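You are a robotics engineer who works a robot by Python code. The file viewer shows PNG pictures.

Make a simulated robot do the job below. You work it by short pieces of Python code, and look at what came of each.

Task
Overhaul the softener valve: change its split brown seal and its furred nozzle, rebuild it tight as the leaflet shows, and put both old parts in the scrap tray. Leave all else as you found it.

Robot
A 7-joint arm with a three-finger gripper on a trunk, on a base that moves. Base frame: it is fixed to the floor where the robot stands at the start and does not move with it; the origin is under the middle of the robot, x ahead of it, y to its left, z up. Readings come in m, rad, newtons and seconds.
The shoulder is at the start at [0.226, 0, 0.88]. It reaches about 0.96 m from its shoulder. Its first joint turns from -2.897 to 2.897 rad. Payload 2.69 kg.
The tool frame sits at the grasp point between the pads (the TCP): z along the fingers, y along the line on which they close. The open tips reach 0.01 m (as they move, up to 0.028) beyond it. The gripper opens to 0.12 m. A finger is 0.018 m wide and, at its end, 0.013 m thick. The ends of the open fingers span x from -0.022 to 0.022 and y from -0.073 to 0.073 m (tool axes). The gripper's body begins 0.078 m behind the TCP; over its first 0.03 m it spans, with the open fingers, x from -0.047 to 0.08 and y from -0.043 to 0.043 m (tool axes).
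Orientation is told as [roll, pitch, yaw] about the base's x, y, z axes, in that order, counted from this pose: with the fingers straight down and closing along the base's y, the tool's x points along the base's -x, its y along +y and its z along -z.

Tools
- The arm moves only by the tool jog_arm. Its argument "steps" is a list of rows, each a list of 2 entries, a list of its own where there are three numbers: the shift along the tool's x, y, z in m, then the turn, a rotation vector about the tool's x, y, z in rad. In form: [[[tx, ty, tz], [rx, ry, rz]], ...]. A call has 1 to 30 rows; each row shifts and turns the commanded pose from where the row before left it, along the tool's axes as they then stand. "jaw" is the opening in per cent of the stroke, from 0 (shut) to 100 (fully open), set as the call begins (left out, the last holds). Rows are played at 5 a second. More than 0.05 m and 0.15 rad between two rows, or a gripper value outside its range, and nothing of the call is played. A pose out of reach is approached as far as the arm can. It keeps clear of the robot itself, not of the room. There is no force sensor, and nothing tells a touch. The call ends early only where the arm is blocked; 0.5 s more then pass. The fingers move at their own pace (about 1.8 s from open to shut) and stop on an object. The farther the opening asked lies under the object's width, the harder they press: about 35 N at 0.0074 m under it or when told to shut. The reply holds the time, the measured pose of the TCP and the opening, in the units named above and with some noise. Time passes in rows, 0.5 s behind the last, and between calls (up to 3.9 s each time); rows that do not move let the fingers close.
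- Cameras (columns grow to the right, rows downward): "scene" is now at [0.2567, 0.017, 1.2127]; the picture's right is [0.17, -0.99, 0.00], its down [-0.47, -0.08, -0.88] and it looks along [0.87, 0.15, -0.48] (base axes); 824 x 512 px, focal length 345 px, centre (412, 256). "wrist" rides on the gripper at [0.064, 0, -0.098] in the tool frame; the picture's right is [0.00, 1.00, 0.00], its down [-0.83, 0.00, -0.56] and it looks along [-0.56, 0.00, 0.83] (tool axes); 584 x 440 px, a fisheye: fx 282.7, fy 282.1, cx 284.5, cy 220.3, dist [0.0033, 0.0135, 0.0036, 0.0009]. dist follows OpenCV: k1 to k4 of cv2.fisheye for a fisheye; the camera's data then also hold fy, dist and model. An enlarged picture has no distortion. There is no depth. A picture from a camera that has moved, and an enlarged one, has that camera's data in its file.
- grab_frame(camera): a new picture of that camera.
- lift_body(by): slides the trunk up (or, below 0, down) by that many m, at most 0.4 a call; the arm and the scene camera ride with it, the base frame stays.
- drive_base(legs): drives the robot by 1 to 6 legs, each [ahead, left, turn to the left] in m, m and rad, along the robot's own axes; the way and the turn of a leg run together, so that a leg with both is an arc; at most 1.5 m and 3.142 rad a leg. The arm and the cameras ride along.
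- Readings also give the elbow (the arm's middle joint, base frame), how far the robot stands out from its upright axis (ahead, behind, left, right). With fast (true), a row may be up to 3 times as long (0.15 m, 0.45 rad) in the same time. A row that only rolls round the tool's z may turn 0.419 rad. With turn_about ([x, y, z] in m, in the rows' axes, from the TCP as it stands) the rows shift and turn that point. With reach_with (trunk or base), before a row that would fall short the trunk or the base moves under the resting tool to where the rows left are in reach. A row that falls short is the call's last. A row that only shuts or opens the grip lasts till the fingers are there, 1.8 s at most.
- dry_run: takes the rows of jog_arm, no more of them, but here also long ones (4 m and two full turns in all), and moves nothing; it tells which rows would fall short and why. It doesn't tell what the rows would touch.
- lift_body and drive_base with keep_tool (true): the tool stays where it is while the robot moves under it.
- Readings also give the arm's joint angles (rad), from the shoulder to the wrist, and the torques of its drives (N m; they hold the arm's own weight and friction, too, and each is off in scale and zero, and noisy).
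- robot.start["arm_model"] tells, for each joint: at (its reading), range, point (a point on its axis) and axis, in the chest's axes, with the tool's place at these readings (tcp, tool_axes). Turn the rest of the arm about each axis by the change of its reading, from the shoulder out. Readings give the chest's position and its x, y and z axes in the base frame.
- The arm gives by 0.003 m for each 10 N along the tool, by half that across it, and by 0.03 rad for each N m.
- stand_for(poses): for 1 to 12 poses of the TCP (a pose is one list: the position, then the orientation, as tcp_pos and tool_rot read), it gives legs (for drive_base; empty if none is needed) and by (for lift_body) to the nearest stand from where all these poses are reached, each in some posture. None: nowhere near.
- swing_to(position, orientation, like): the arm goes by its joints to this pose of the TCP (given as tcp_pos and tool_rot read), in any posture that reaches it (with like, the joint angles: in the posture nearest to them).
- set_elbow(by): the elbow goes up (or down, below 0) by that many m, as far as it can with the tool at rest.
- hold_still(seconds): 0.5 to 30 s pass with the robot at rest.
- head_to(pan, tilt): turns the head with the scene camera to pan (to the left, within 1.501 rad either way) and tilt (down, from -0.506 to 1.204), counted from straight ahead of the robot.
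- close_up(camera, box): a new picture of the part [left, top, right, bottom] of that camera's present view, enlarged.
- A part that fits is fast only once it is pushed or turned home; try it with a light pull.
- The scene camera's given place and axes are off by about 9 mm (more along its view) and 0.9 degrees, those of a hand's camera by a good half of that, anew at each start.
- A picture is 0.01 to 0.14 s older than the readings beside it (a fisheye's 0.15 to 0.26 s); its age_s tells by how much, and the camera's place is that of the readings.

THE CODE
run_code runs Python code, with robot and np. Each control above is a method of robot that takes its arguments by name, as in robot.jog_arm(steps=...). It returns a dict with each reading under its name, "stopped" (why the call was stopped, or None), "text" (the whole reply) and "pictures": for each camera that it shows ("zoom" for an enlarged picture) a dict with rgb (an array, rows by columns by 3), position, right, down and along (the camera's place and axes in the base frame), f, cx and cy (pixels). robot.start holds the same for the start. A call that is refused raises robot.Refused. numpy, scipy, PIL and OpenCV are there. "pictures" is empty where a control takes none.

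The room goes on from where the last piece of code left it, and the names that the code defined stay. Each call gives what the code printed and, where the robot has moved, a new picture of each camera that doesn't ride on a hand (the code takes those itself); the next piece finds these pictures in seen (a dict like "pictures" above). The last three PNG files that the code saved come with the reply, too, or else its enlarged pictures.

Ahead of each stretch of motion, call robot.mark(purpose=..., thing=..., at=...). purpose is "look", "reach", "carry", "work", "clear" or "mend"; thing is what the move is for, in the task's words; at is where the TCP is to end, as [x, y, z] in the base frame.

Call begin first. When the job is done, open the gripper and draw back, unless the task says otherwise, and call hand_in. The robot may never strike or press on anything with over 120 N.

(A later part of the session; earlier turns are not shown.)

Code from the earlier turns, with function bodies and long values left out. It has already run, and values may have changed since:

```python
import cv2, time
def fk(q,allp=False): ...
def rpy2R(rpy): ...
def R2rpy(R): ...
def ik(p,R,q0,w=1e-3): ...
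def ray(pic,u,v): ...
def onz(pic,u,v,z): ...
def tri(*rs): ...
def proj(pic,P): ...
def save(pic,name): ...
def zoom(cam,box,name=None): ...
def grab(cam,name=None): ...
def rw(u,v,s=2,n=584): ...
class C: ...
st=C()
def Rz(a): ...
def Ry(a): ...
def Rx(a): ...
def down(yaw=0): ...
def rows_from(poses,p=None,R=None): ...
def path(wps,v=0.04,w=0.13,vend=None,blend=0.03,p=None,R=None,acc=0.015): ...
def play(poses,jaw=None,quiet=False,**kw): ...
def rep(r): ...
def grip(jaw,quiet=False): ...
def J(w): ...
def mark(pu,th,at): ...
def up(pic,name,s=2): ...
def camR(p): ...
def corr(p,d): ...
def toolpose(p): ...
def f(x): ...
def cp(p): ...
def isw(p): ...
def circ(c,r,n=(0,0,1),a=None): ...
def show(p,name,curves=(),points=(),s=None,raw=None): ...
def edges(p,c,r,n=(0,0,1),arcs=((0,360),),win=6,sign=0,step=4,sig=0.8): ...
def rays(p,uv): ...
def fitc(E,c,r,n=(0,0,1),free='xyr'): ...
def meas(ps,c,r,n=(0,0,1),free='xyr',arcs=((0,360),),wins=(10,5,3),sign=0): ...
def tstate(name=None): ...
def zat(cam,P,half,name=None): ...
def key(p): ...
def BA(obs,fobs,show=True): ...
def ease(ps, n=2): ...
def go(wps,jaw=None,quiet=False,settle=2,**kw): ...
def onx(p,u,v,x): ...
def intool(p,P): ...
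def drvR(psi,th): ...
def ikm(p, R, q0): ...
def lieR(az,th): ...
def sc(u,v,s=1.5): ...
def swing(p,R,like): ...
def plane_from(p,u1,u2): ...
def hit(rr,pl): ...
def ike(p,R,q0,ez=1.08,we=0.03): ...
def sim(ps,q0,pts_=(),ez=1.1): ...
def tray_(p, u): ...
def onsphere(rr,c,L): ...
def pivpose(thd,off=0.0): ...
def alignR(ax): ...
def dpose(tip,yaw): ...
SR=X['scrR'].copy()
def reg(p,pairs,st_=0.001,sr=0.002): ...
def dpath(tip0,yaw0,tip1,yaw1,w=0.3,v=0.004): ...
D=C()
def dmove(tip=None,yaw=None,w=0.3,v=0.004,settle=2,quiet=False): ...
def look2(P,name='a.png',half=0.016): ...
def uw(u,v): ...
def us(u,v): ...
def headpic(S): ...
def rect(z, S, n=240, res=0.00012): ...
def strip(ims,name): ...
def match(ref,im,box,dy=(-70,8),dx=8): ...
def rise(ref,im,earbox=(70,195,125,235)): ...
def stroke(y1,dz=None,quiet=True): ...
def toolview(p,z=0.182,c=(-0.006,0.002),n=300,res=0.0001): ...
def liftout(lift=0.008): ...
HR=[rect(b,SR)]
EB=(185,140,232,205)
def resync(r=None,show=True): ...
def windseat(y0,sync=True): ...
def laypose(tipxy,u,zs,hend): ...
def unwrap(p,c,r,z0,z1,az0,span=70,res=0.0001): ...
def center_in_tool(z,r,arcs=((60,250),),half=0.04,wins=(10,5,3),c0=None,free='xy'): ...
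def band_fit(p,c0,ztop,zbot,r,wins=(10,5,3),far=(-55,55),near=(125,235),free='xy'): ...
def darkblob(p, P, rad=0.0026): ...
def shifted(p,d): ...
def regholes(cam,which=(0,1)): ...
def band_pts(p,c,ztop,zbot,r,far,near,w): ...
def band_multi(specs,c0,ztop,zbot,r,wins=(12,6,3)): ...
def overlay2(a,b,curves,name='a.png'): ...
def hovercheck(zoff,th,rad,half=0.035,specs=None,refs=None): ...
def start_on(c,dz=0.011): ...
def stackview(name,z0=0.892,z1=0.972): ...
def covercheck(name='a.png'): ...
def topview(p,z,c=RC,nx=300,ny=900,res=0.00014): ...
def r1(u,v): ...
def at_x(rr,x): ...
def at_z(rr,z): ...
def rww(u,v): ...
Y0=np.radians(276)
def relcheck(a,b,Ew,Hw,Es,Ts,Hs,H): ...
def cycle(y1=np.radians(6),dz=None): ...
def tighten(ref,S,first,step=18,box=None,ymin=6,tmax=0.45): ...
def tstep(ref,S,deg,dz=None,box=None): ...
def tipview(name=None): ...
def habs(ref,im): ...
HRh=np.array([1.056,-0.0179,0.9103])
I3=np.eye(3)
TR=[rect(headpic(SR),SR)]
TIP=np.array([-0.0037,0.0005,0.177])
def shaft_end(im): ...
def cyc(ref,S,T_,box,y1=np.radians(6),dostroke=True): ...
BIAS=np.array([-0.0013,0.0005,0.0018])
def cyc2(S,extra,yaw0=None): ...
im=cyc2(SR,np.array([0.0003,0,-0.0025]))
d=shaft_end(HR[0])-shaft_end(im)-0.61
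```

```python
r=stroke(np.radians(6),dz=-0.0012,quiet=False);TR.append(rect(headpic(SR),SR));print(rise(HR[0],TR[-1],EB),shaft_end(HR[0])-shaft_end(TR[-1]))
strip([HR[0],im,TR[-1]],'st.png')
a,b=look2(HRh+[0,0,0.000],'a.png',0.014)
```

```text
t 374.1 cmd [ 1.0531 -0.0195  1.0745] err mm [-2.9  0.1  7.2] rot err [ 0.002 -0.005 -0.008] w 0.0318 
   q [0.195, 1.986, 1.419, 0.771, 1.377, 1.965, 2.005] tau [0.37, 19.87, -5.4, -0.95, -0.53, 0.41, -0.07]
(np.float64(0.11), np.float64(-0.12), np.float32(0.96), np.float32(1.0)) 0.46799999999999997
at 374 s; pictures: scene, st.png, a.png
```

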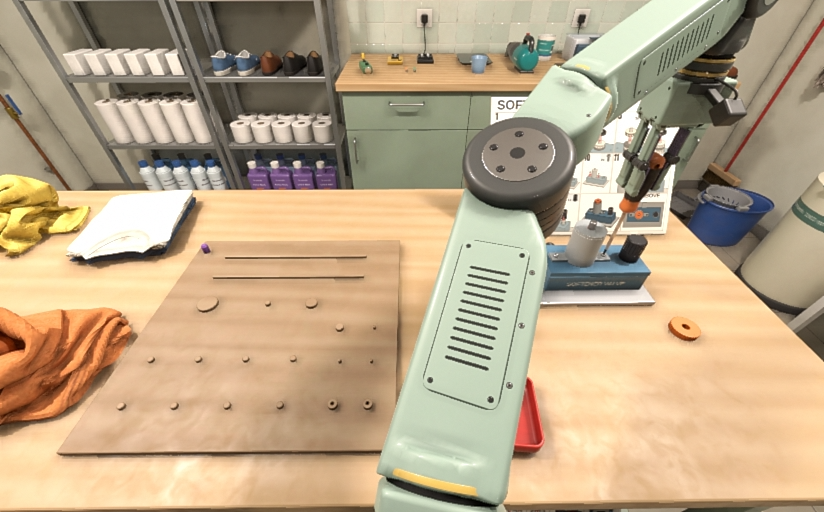

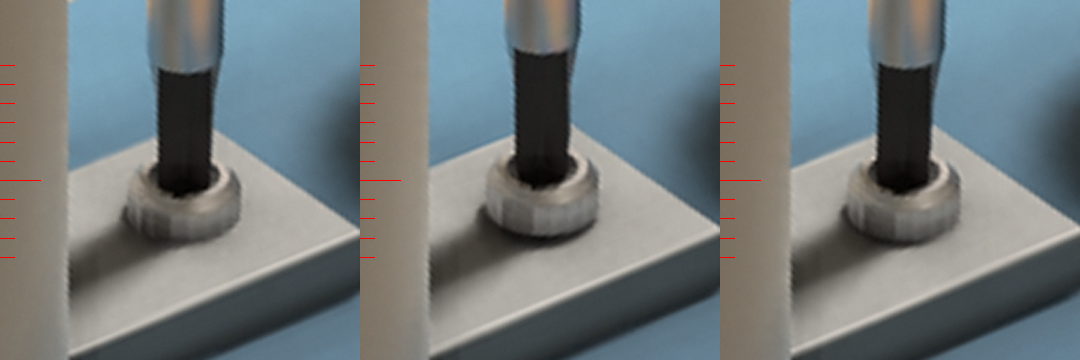

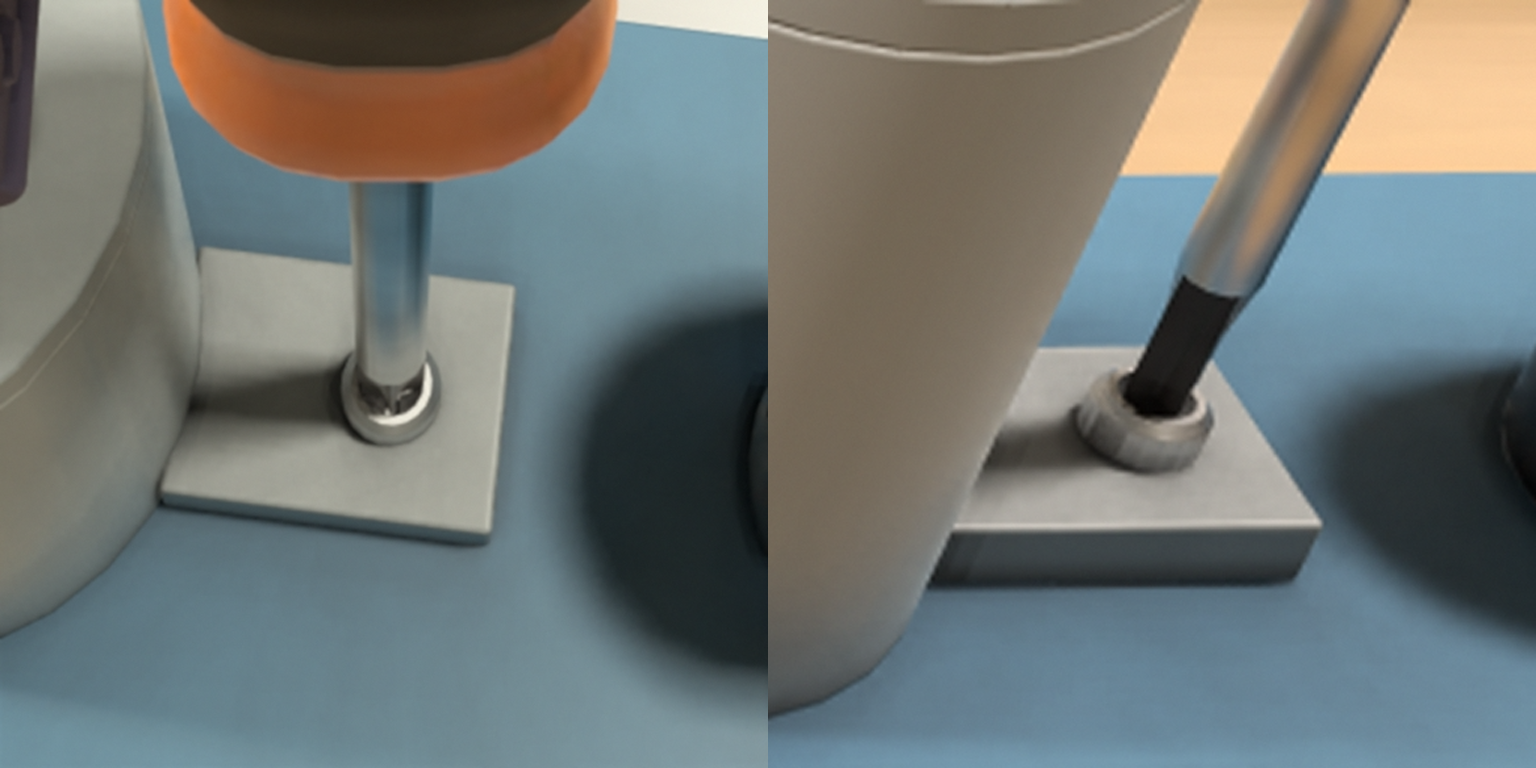

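```python
liftout(0.0095)
r=play(dpath(D.tip,D.yaw,D.tip,Y0,w=0.43),fast=True);D.yaw=Y0
D.seat=D.seat+[0,0,-0.0004];L=D.tip[2]-D.seat[2]
play([dpose(D.seat+[0,0,L*f],Y0) for f in (0.65,0.35,0.12,0)]);D.tip=D.seat.copy()
im=rect(headpic(SR),SR);ims=[im];d=shaft_end(HR[0])-shaft_end(im);print('tip higher',d)
assert d<1.9
for dg in (110,50,40,35,35,35):
    t,im=tstep(HR[0],SR,dg,box=EB);ims.append(im);print('   abs',habs(HR[0],im),'shaft',round(shaft_end(HR[0])-shaft_end(im),2))
    if t>0.30: break
strip([HR[0],ims[0]]+ims[-2:],'st.png')
a,b=look2(HRh+[0,0,0.000],'a.png',0.014)
```

```text
t 378.2 cmd [ 1.0562 -0.0153  1.084 ] err mm [-4.4  0.3  4.6] rot err [ 0.003  0.001 -0.005] w 0.0318 
   q [0.197, 2.087, 1.649, 0.74, 1.154, 1.899, -2.658] tau [0.15, 23.32, -6.0, -3.53, -0.04, -0.09, -0.1]
t 379.0 cmd [ 1.0562 -0.0153  1.0741] err mm [-2.1  0.6  6.8] rot err [-0.003 -0.004 -0.007] w 0.0318 
   q [0.176, 2.096, 1.686, 0.777, 1.114, 1.861, -2.663] tau [0.35, 19.57, -5.05, -2.46, -0.23, 0.34, -0.07]
tip higher 0.46799999999999997
166 tau [0.85, 19.22, -5.27, -1.53, -0.59, 0.77, 0.01] err [-3.   1.7  7.7] rot [-0.002 -0.006 -0.005] w 0.0318 h -0.11
   abs 0.09 shaft 0.31
116 tau [0.76, 18.77, -4.83, -1.56, -0.62, 0.42, 0.01] err [-3.9  1.5  6.9] rot [-0.006 -0.011 -0.002] w 0.0318 h -0.13
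   abs 0.09 shaft 0.31
76 tau [1.17, 19.01, -4.9, -1.19, -0.66, 0.77, 0.0] err [-2.8  0.8  7.9] rot [-0.004 -0.009 -0.003] w 0.0318 h -0.15
   abs 0.03 shaft 0.31
41 tau [-0.11, 18.71, -5.29, -1.02, -0.59, 0.66, 0.1] err [-1.4  2.1  7. ] rot [-0.003 -0.008 -0.002] w 0.0318 h -0.1
   abs 0.03 shaft 0.16
6 tau [1.09, 20.9, -5.27, -1.2, -0.39, 0.75, 0.12] err [-3.1  1.6  7.2] rot [-0.005 -0.007  0.005] w 0.0318 h -0.19
   abs -0.07 shaft 0.0
-29 tau [0.21, 20.12, -5.59, -0.53, -0.45, 0.78, 0.16] err [-2.9  1.7  7.2] rot [-0.003 -0.006  0.003] w 0.0318 h -0.06
   abs 0.04 shaft 0.0
at 385 s; pictures: scene, st.png, a.png
```

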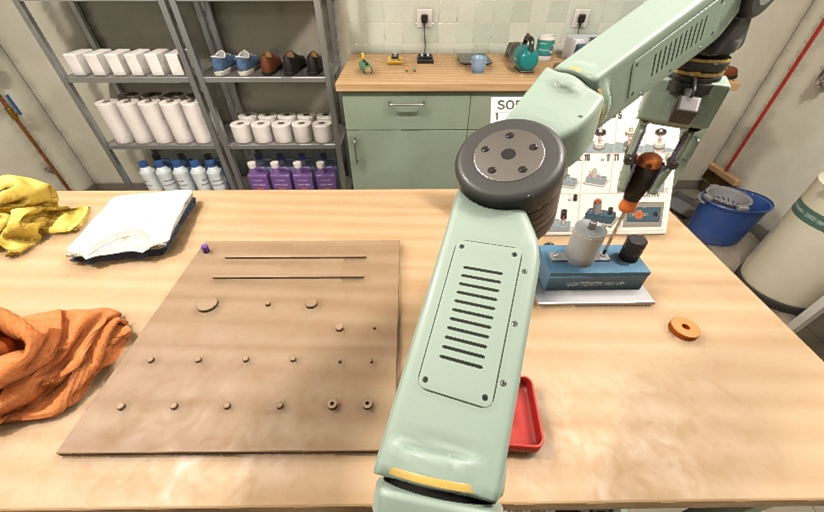

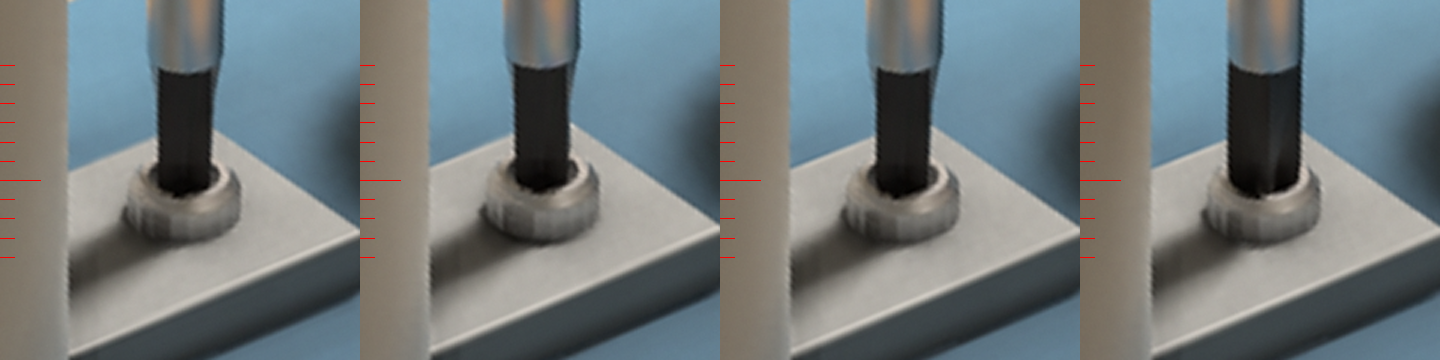

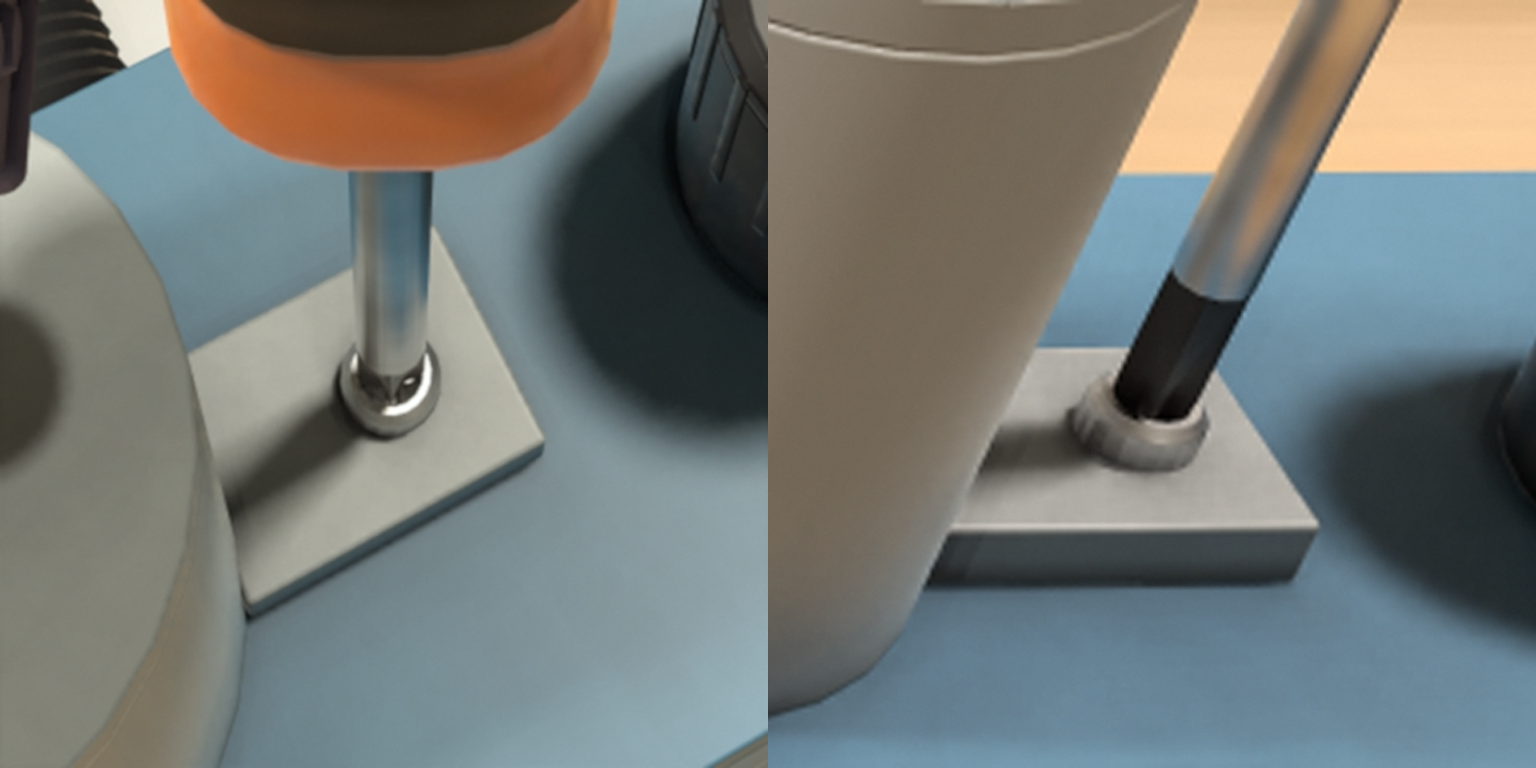

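```python
liftout(0.0095)
Y1=D.yaw+np.pi/2
r=play(dpath(D.tip,D.yaw,D.tip,Y1,w=0.43),fast=True);D.yaw=Y1
D.seat=D.seat+[0,-0.0007,-0.0003];L=D.tip[2]-D.seat[2]
play([dpose(D.seat+[0,0,L*f],Y1) for f in (0.65,0.35,0.12,0)]);D.tip=D.seat.copy()
im=rect(headpic(SR),SR);ims=[im];d=shaft_end(HR[0])-shaft_end(im);print('tip higher',d)
assert d<1.9
for dg in (60,20,20):
    t,im=tstep(HR[0],SR,dg,dz=0,box=EB);ims.append(im);print('   abs',habs(HR[0],im),'shaft',round(shaft_end(HR[0])-shaft_end(im),2))
    if t>0.36: break
strip([HR[0],ims[0]]+ims[-2:],'st.png')
a,b=look2(HRh+[0,0,0.000],'a.png',0.014)
```

```text
t 387.9 cmd [ 1.0551 -0.0223  1.083 ] err mm [-3.   2.1  4. ] rot err [ 0.001  0.002 -0.003] w 0.0318 
   q [0.216, 2.011, 1.464, 0.723, 1.342, 1.963, 1.066] tau [0.77, 22.15, -6.0, -1.83, -0.06, 0.18, 0.04]
t 388.8 cmd [ 1.0551 -0.023   1.0732] err mm [-4.4  1.  11.4] rot err [ 0.001 -0.003 -0.004] w 0.0318 
   q [0.211, 2.005, 1.464, 0.742, 1.342, 1.955, 1.059] tau [1.02, 15.15, -2.77, -1.14, -0.18, 0.01, -0.01]
tip higher 2.1839999999999993
Traceback (most recent call last):
  File "code139", line 7, in <module>
    assert d<1.9
           ^^^^^
AssertionError
at 389 s; pictures: scene, 996_zoom.png
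```

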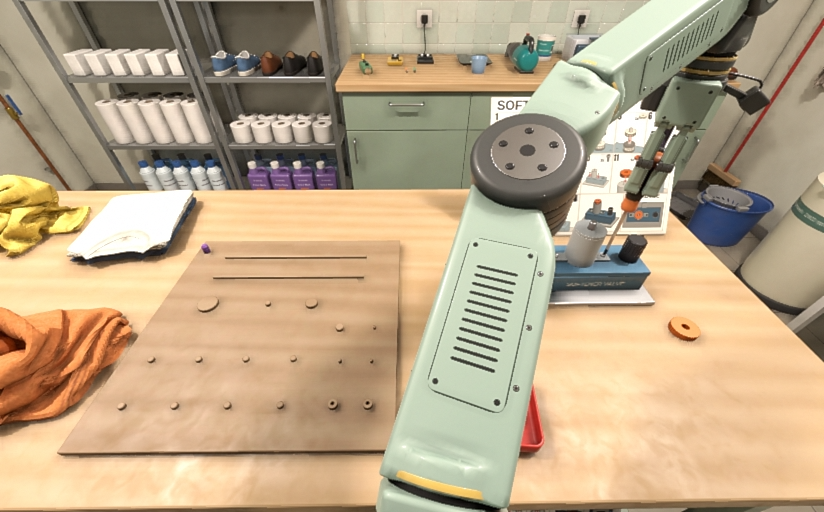

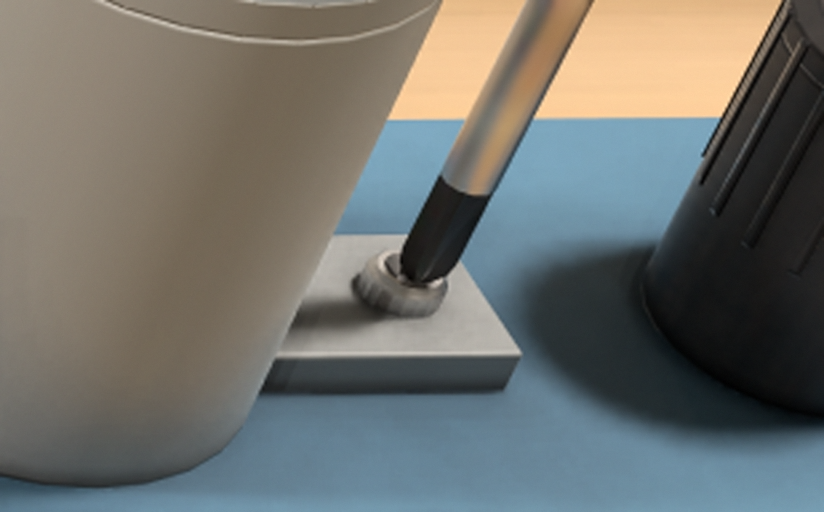

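```python
a,b=look2(HRh+[0,0,0.000],'a.png',0.014);tstate()
```

```text
cam-tool [ 1.0508 -0.023   1.0833] err mm [-4.29 -0.05 10.17] rot err mrad [ 1.7 -1.3 -3.7]
at 389 s; pictures: a.png
```

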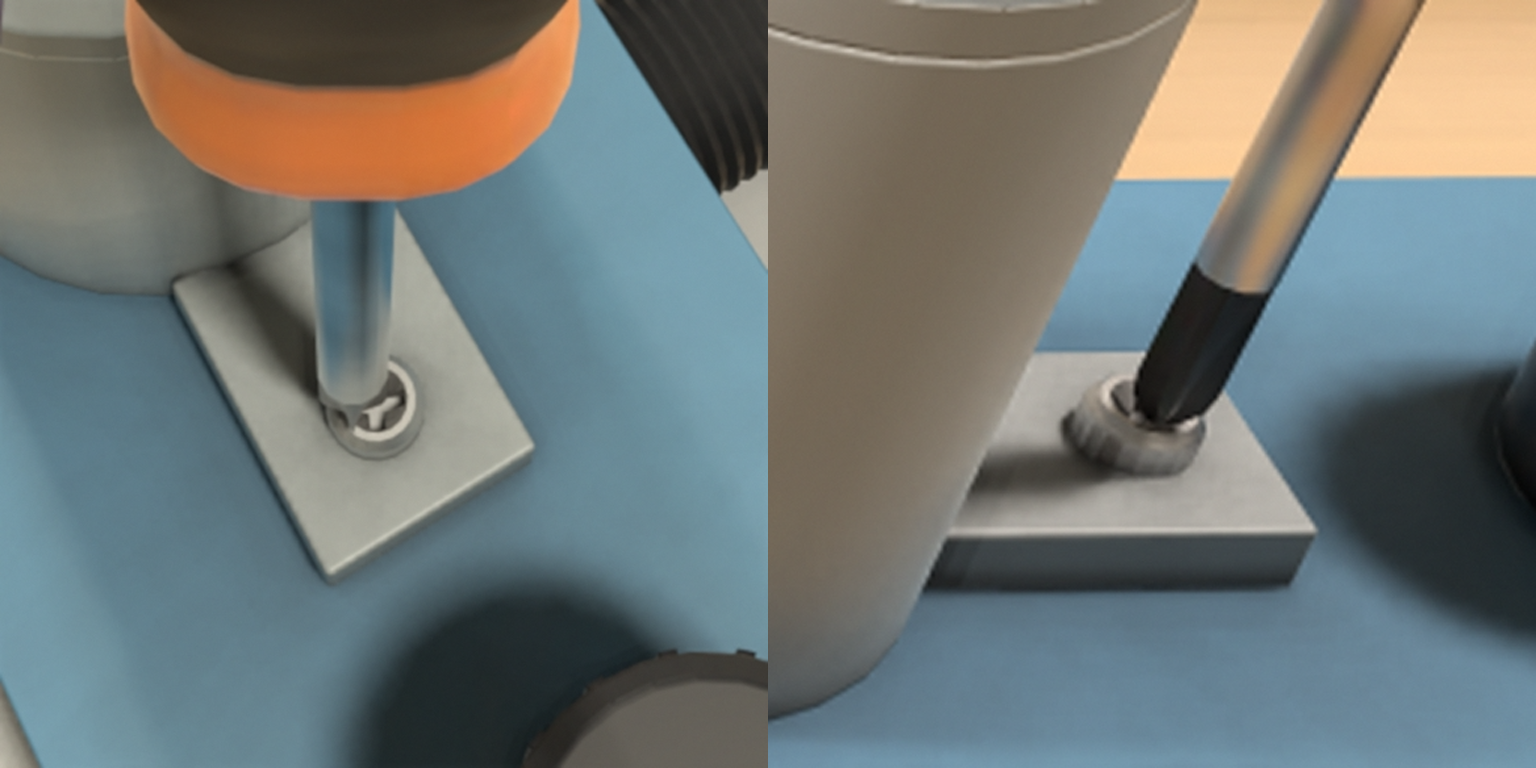

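```python
dE,dT=relcheck(a,b,(353,369),(377,400),(1234,278),(1165,424),(1147,402),SR)
mark('mend','right screw',st.p+np.r_[-dT[:2],0])
c=-dE[:2]*0.5-dT[:2]*0.5;print(c)
s0=D.tip.copy();s1=s0+np.r_[c,0]
play([dpose(s0+[0,0,0.005],D.yaw),dpose(s0+[0,0,0.008],D.yaw),dpose((s0+s1)/2+[0,0,0.009],D.yaw),dpose(s1+[0,0,0.008],D.yaw),dpose(s1+[0,0,0.005],D.yaw),dpose(s1+[0,0,0.002],D.yaw),dpose(s1,D.yaw)]);D.tip=s1.copy()
im=rect(headpic(SR),SR);ims=[im];d=shaft_end(HR[0])-shaft_end(im);print('tip higher',d)
a,b=look2(HRh+[0,0,0.000],'a.png',0.014)
```

```text
E-H mm [-2.5  0.  15.1] res [0.19 0.19] T-H [-2.7 -0.3  0.1] E in tool [ -4.3   1.2 160.9]
[0.0026 0.0001]
t 390.5 cmd [ 1.0577 -0.0228  1.0732] err mm [-3.3  1.   8.9] rot err [ 0.001  0.004 -0.003] w 0.0318 
   q [0.218, 2.0, 1.468, 0.719, 1.344, 1.955, 1.073] tau [0.21, 19.73, -4.4, -1.29, 0.19, 0.08, 0.02]
tip higher 0.7799999999999994
at 390 s; pictures: scene, a.png
```

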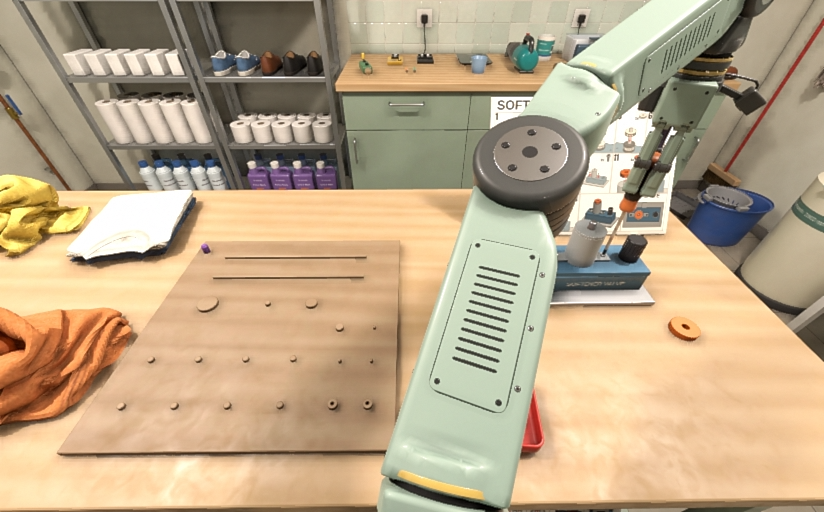

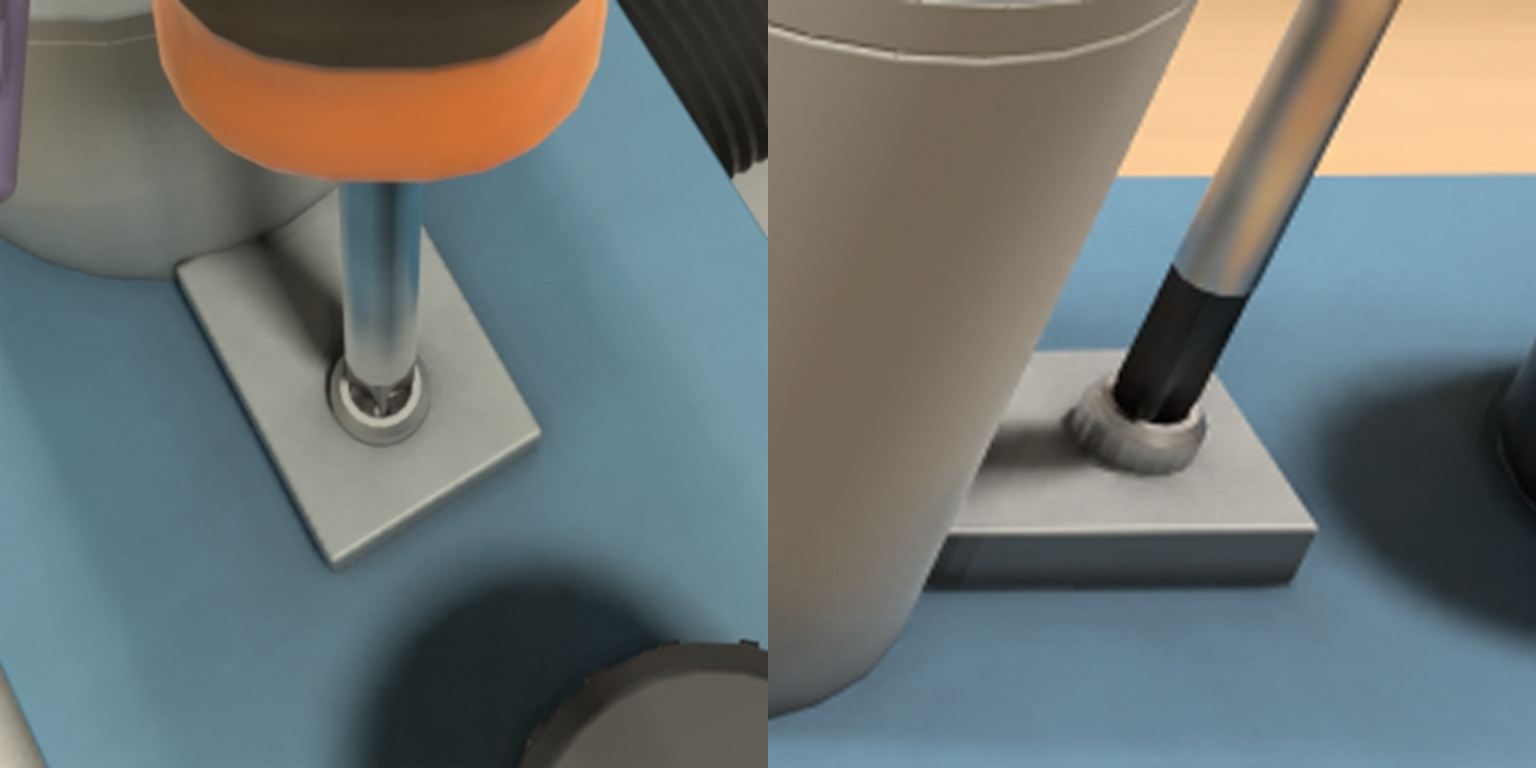

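```python
mark('work','right screw',st.p)
for dg in (55,25,22):
    t,im=tstep(HR[0],SR,dg,dz=-0.0003,box=EB);ims.append(im);print('   abs',habs(HR[0],im),'shaft',round(shaft_end(HR[0])-shaft_end(im),2))
    if t>0.36: break
strip([HR[0],ims[0]]+ims[-2:],'st.png')
a,b=look2(HRh+[0,0,0.000],'a.png',0.014)
```

```text
6 tau [0.0, 17.98, -4.87, -0.48, -0.05, -0.22, 0.18] err [-3.6  0.7  8.8] rot [0.004 0.004 0.006] w 0.0318 h -0.23
   abs -0.13 shaft 0.62
-19 tau [0.4, 18.82, -3.73, -1.1, 0.26, -0.29, 0.28] err [-3.6  1.6  9.2] rot [0.001 0.005 0.015] w 0.0318 h -0.18
   abs -0.2 shaft 0.47
-41 tau [-0.16, 18.52, -4.66, -0.89, 0.32, -0.46, 0.27] err [-3.5  3.   8.2] rot [-0.004  0.003  0.01 ] w 0.0318 h -0.03
   abs -0.04 shaft 0.47
at 393 s; pictures: scene, st.png, a.png
```

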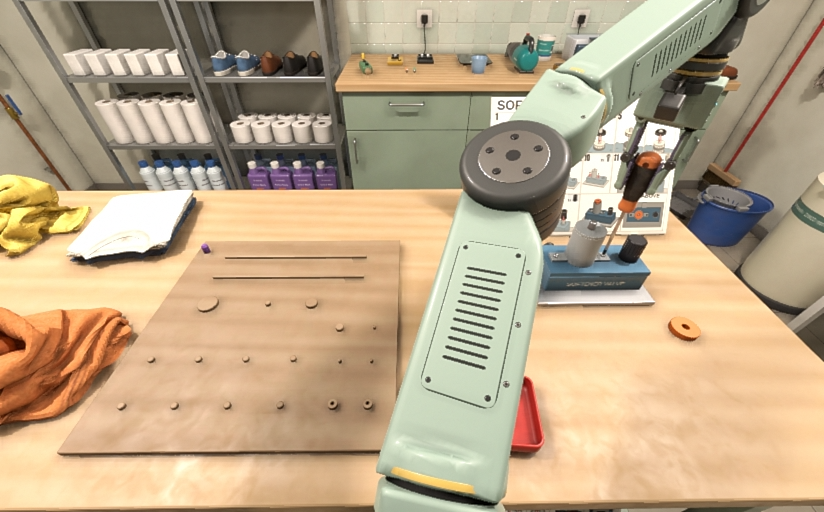

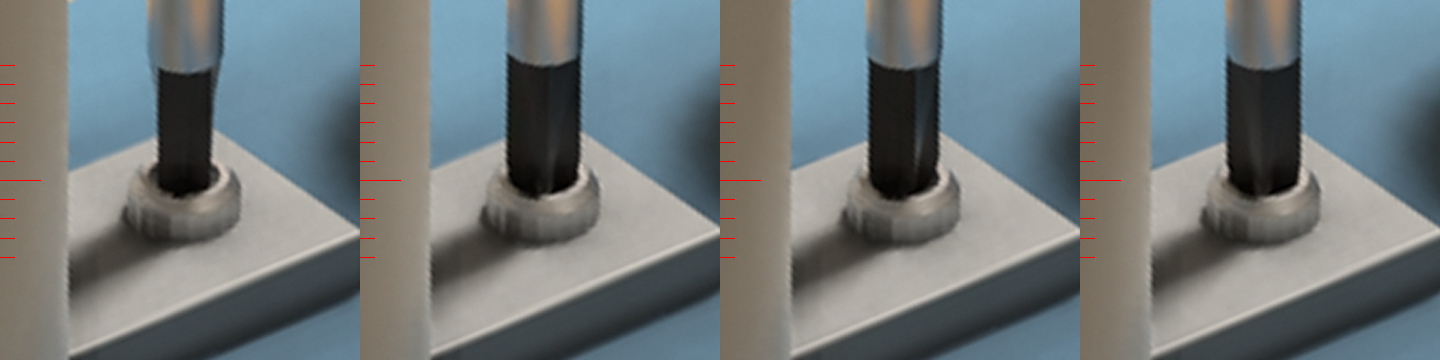

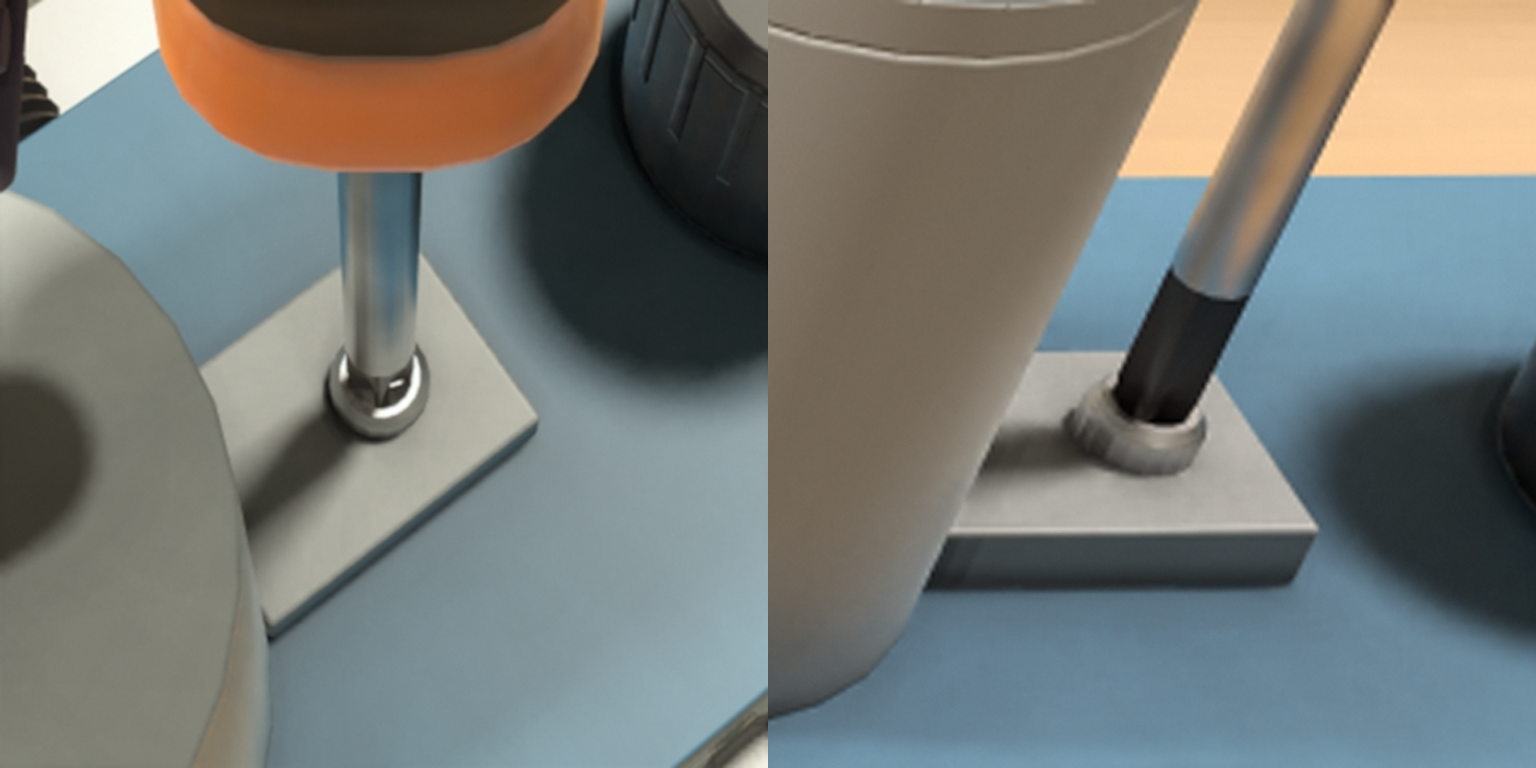

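```python
st.p=st.p+np.array([-0.0033,0.0018,0.0043])
TIP=np.array([-0.0045,0.001,0.1758]);D.tip=st.p+st.R@TIP;print(D.tip)
T30=np.radians(32);XD=1.0838
tipend=np.array([XD,0.476,0.856])
tp_=path([D.tip+[0,0,0.028],np.array([1.022,-0.012,0.932]),np.array([1.0,0.03,0.935]),np.array([1.0,0.14,0.94]),np.array([1.05,0.38,0.92]),np.array([XD,0.465,0.885]),tipend],v=0.04,blend=[0.008,0.015,0.02,0.05,0.05,0.02],p=D.tip,R=I3,acc=0.005)
n=len(tp_);zs_=np.array([t[0][2] for t in tp_]);i0=int(np.argmax(zs_>D.tip[2]+0.012))
sm=lambda u:3*u**2-2*u**3
u=np.clip((np.arange(n)-i0)/(n-5-i0),0,1);u=0.7*u+0.3*sm(u);yaws=D.yaw+(np.radians(270)-D.yaw)*u
ys=np.array([t[0][1] for t in tp_]);tl=T30*sm(np.clip((ys-0.10)/(0.47-0.10),0,1))
ps=[]
for t,y,k in zip(tp_,yaws,tl):
    R=Rx(-k)@down(y);ps.append((t[0]-R@TIP,R))
print(n,np.abs(np.diff(yaws)).max())
for t,(p,R) in zip(tp_,ps): print(np.round(t[0],3),np.round(p,3),np.round(R[:,2],2),np.round(R[:,0],2))
PVR=np.array([-0.001,0,0.019]);LR=0.157
def lay2(u,zs=0.849,hend=0.018,ytip=0.488):
    be=np.arcsin(hend/LR);b=(np.pi/2-T30)*(1-u)+be*u;tilt=T30*(1-u)
    R=lieR(-np.pi/2,np.pi/2-tilt)
    pv=np.array([XD,ytip-0.014*(1-u),zs])+LR*np.array([0,np.cos(b),np.sin(b)])
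    return (pv-R@PVR,R)
ps2=[lay2(u) for u in np.linspace(0,1,10)]
print([np.round(p,3) for p,R in ps2])
print(robot.dry_run(steps=rows_from(ps))['text'][:400])
print(robot.dry_run(steps=rows_from(ps[::2]+ps2))['text'][:400])
```

```text
[ 1.057  -0.0179  0.9008]
21 0.41590342802946134
[ 1.057 -0.018  0.909] [ 1.053 -0.016  1.085] [ 0.  0. -1.] [-0.75  0.66  0.  ]
[ 1.057 -0.018  0.922] [ 1.053 -0.016  1.098] [ 0.  0. -1.] [-0.75  0.66  0.  ]
[ 1.043 -0.015  0.93 ] [ 1.038 -0.014  1.106] [ 0.  0. -1.] [-0.9   0.43  0.  ]
[ 1.021 -0.007  0.932] [ 1.017 -0.008  1.108] [ 0.  0. -1.] [-0.99  0.13  0.  ]
[1.007 0.017 0.934] [1.003 0.015 1.11 ] [ 0.  0. -1.] [-0.98 -0.21  0.  ]
[1.    0.048 0.936] [0.997 0.045 1.112] [ 0.  0. -1.] [-0.83 -0.55  0.  ]
[1.    0.086 0.938] [0.998 0.082 1.113] [ 0.  0. -1.] [-0.56 -0.83  0.  ]
[1.001 0.126 0.939] [1.001 0.123 1.114] [ 0.   -0.01 -1.  ] [-0.19 -0.98  0.01]
[1.006 0.165 0.938] [1.008 0.169 1.113] [ 0.   -0.05 -1.  ] [ 0.22 -0.97  0.04]
[1.013 0.204 0.935] [1.017 0.22  1.11 ] [ 0.   -0.11 -0.99] [ 0.59 -0.8   0.09]
[1.021 0.243 0.931] [1.026 0.274 1.105] [ 0.   -0.18 -0.98] [ 0.87 -0.49  0.09]
[1.029 0.281 0.928] [1.034 0.329 1.097] [ 0.   -0.27 -0.96] [ 0.99 -0.11  0.03]
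[1.037 0.32  0.925] [1.042 0.383 1.089] [ 0.   -0.35 -0.94] [ 0.96  0.25 -0.09]
[1.046 0.358 0.921] [1.049 0.436 1.079] [ 0.   -0.42 -0.91] [ 0.8   0.54 -0.25]
[1.056 0.392 0.913] [1.058 0.479 1.066] [ 0.   -0.47 -0.88] [ 0.55  0.73 -0.4 ]
[1.066 0.42  0.904] [1.066 0.512 1.053] [ 0.   -0.51 -0.86] [ 0.27  0.83 -0.49]
[1.075 0.442 0.894] [1.074 0.538 1.042] [ 0.   -0.52 -0.85] [ 0.    0.85 -0.52]
[1.081 0.46  0.885] [1.08  0.557 1.032] [ 0.   -0.53 -0.85] [ 0.    0.85 -0.53]
[1.084 0.47  0.873] [1.083 0.567 1.019] [ 0.   -0.53 -0.85] [ 0.    0.85 -0.53]
[1.084 0.474 0.862] [1.083 0.571 1.009] [ 0.   -0.53 -0.85] [ 0.    0.85 -0.53]
[1.084 0.476 0.856] [1.083 0.573 1.003] [ 0.   -0.53 -0.85] [ 0.    0.85 -0.53]
[array([1.084, 0.568, 0.998]), array([1.084, 0.582, 0.989]), array([1.084, 0.594, 0.98 ]), array([1.084, 0.605, 0.969]), array([1.084, 0.615, 0.957]), array([1.084, 0.624, 0.944]), array([1.084, 0.632, 0.931]), array([1.084, 0.638, 0.916]), array([1.084, 0.642, 0.901]), array([1.084, 0.645, 0.886])]
every row is in reach
every row is in reach
at 393 s; pictures: scene
```

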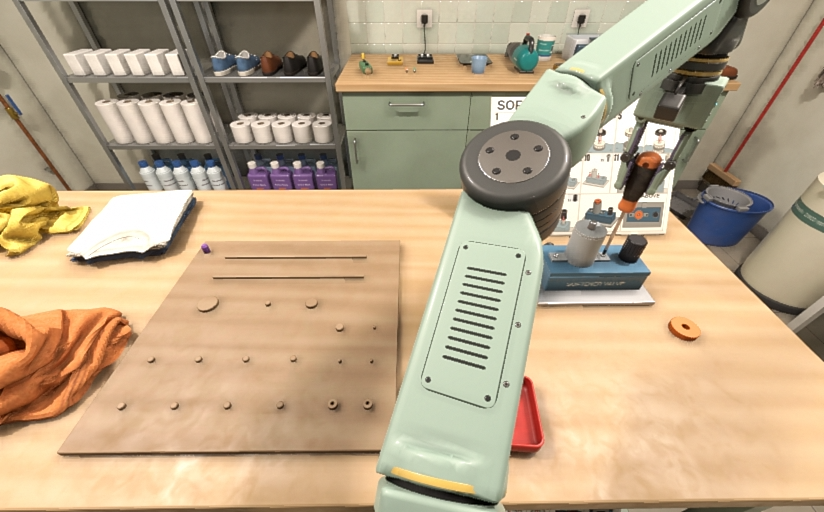

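```python
mark('carry','screwdriver',ps2[-1][0])
r=play(ease(ps,1),fast=True)
w=grab('wrist');up(w,'w.png')
z=zat('scene',np.array([XD,0.53,0.9]),0.12,'z.png')
zz=zat('scene',np.array([1.056,0.027,0.92]),0.05,'z2.png')
```

```text
t 397.6 cmd [1.0828 0.573  1.0027] err mm [ 2.4 -1.4  3.5] rot err [ 0.009 -0.003 -0.001] w 0.0318 
   q [-1.054, 1.908, 1.616, 0.927, 0.714, 1.768, -1.562] tau [0.22, 22.94, -8.45, -2.36, -1.02, -0.11, -0.02]
at 398 s; pictures: scene, w.png, z.png, z2.png
```

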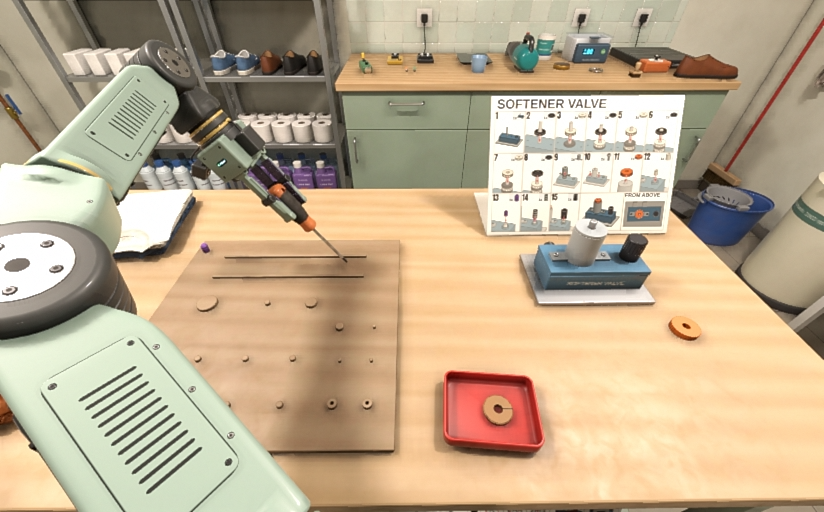

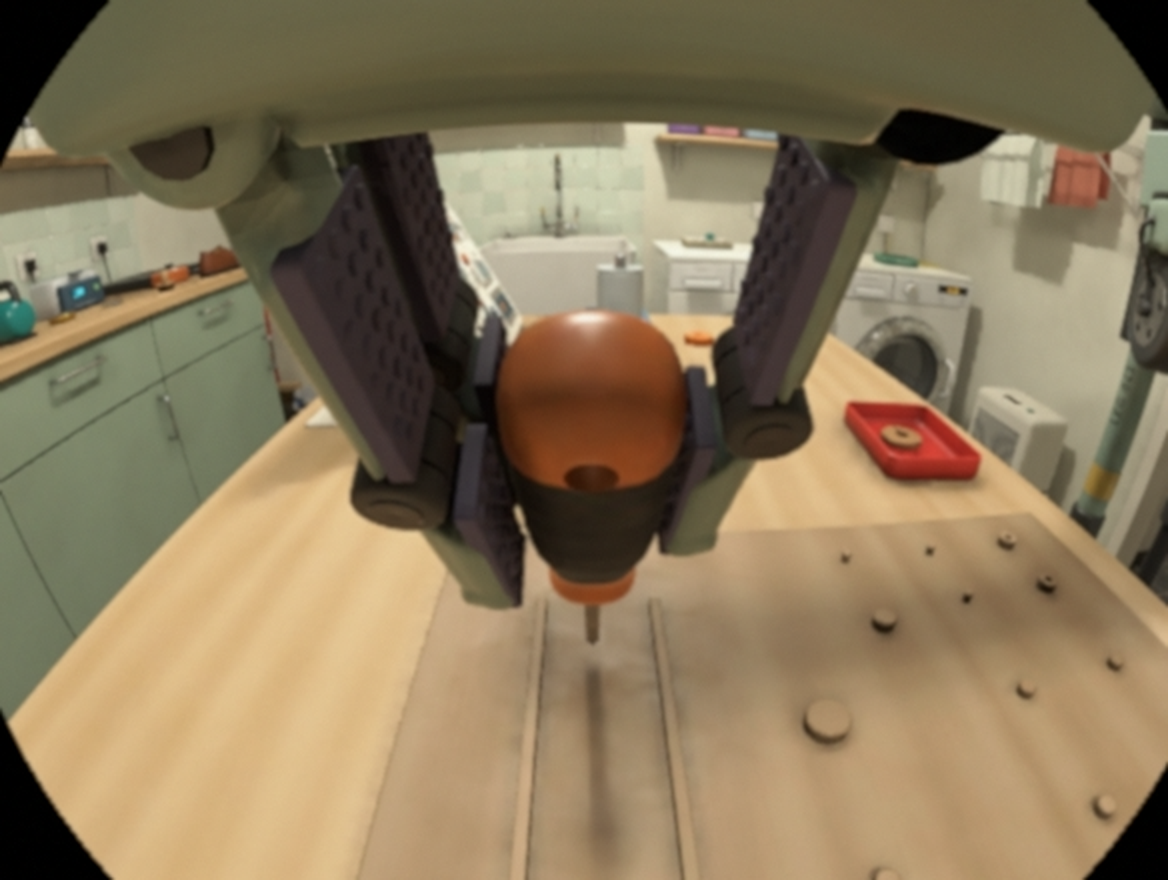

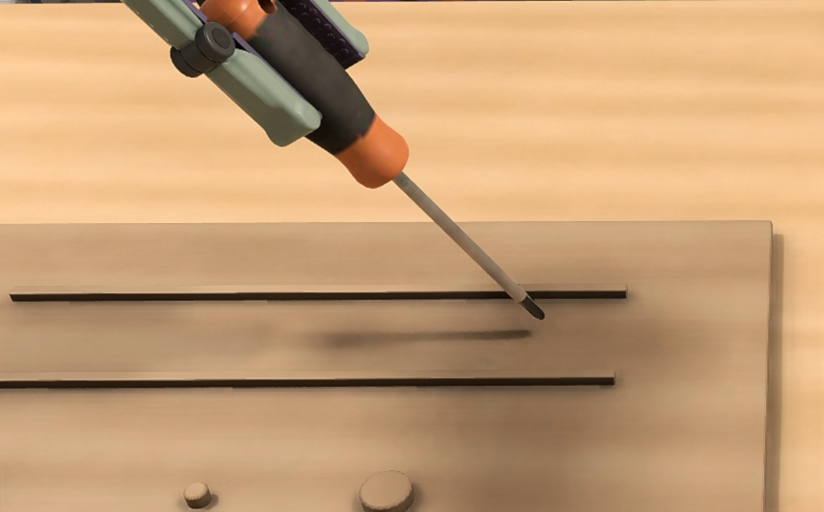

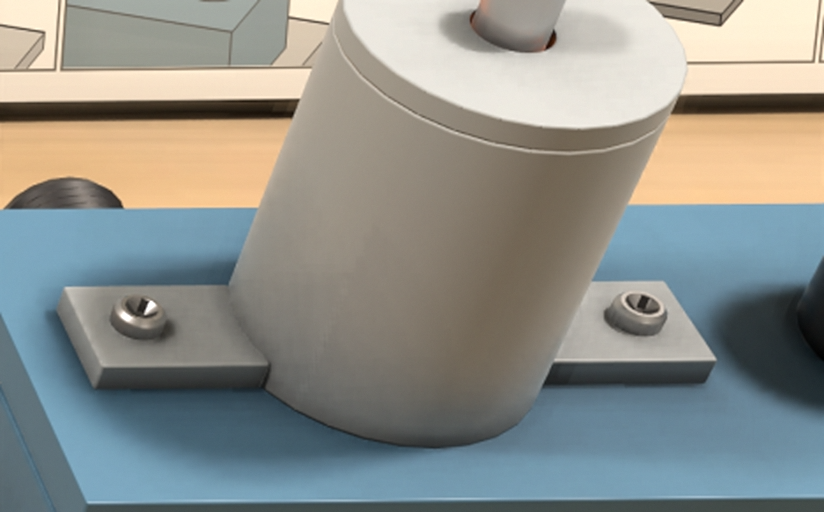

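```python
st.p=st.p+np.array([0.0022,-0.001,0.003])
r=play([(0.5*(st.p+ps2[0][0]),ps2[0][1])]+ps2[:7],jaw=J(0.028))
w=grab('wrist');up(w,'w.png')
z=zat('scene',np.array([XD,0.58,0.9]),0.12,'z.png')
```

```text
t 399.6 cmd [1.0838 0.6316 0.9306] err mm [-1.2  1.7 -0.9] rot err [ 0.     0.001 -0.001] w 0.0318 
   q [-1.094, 1.936, 1.759, 1.08, 0.976, 1.595, -1.527] tau [-0.19, 22.54, -8.52, -3.19, -0.22, -0.05, -0.07]
at 400 s; pictures: scene, w.png, z.png
```

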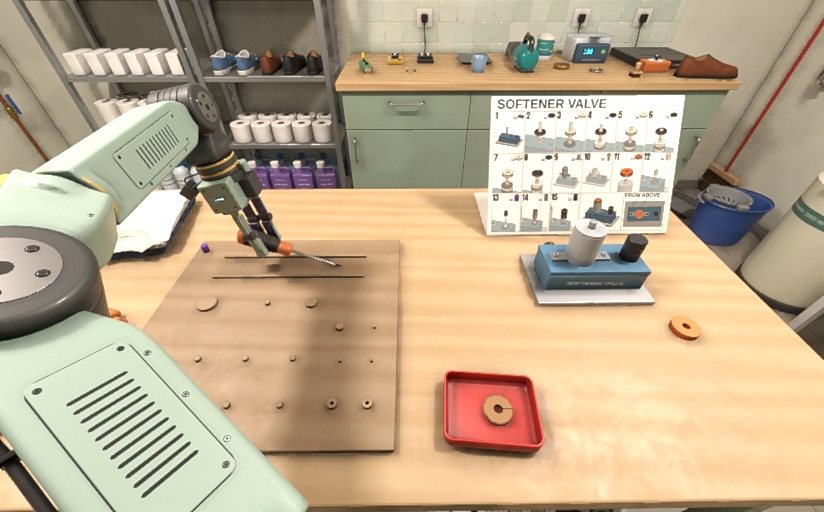

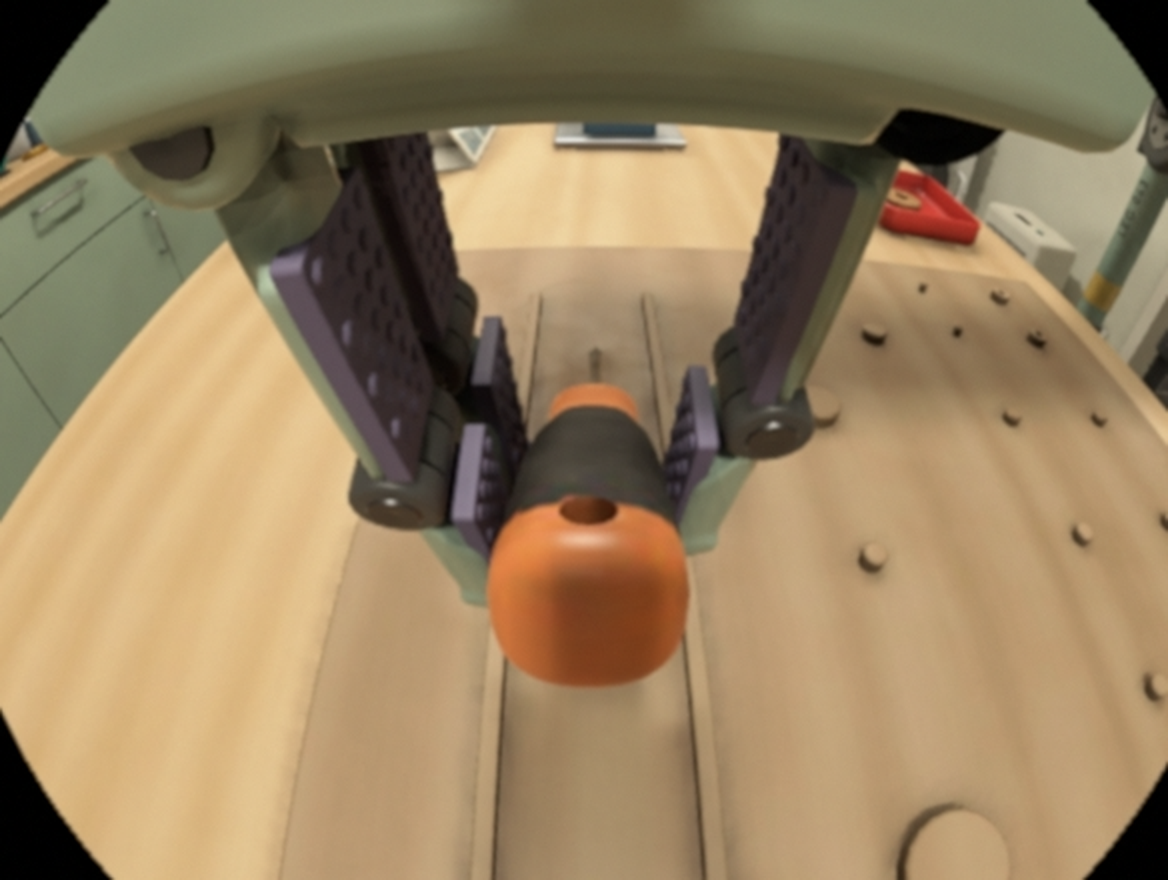

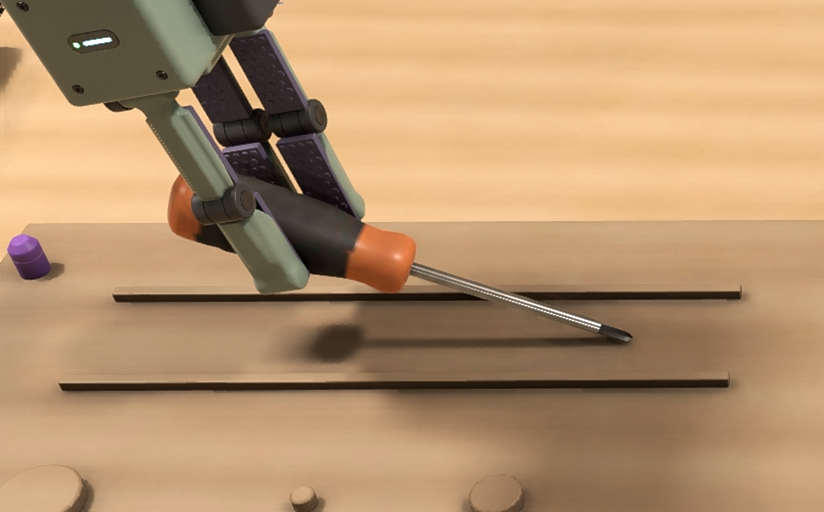

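```python
r=play(ease(ps2[7:9]+[lay2(0.965),ps2[9]],1))
w=grab('wrist');up(w,'w.png')
z=zat('scene',np.array([XD,0.62,0.87]),0.07,'z.png')
```

```text
t 401.0 cmd [1.0838 0.645  0.886 ] err mm [-0.4  1.4 -2.1] rot err [-0.    -0.003 -0.003] w 0.0318 
   q [-1.103, 1.951, 1.843, 1.227, 1.121, 1.457, -1.614] tau [0.57, 22.27, -8.46, -4.11, -0.09, 0.08, 0.01]
at 401 s; pictures: scene, w.png, z.png
```

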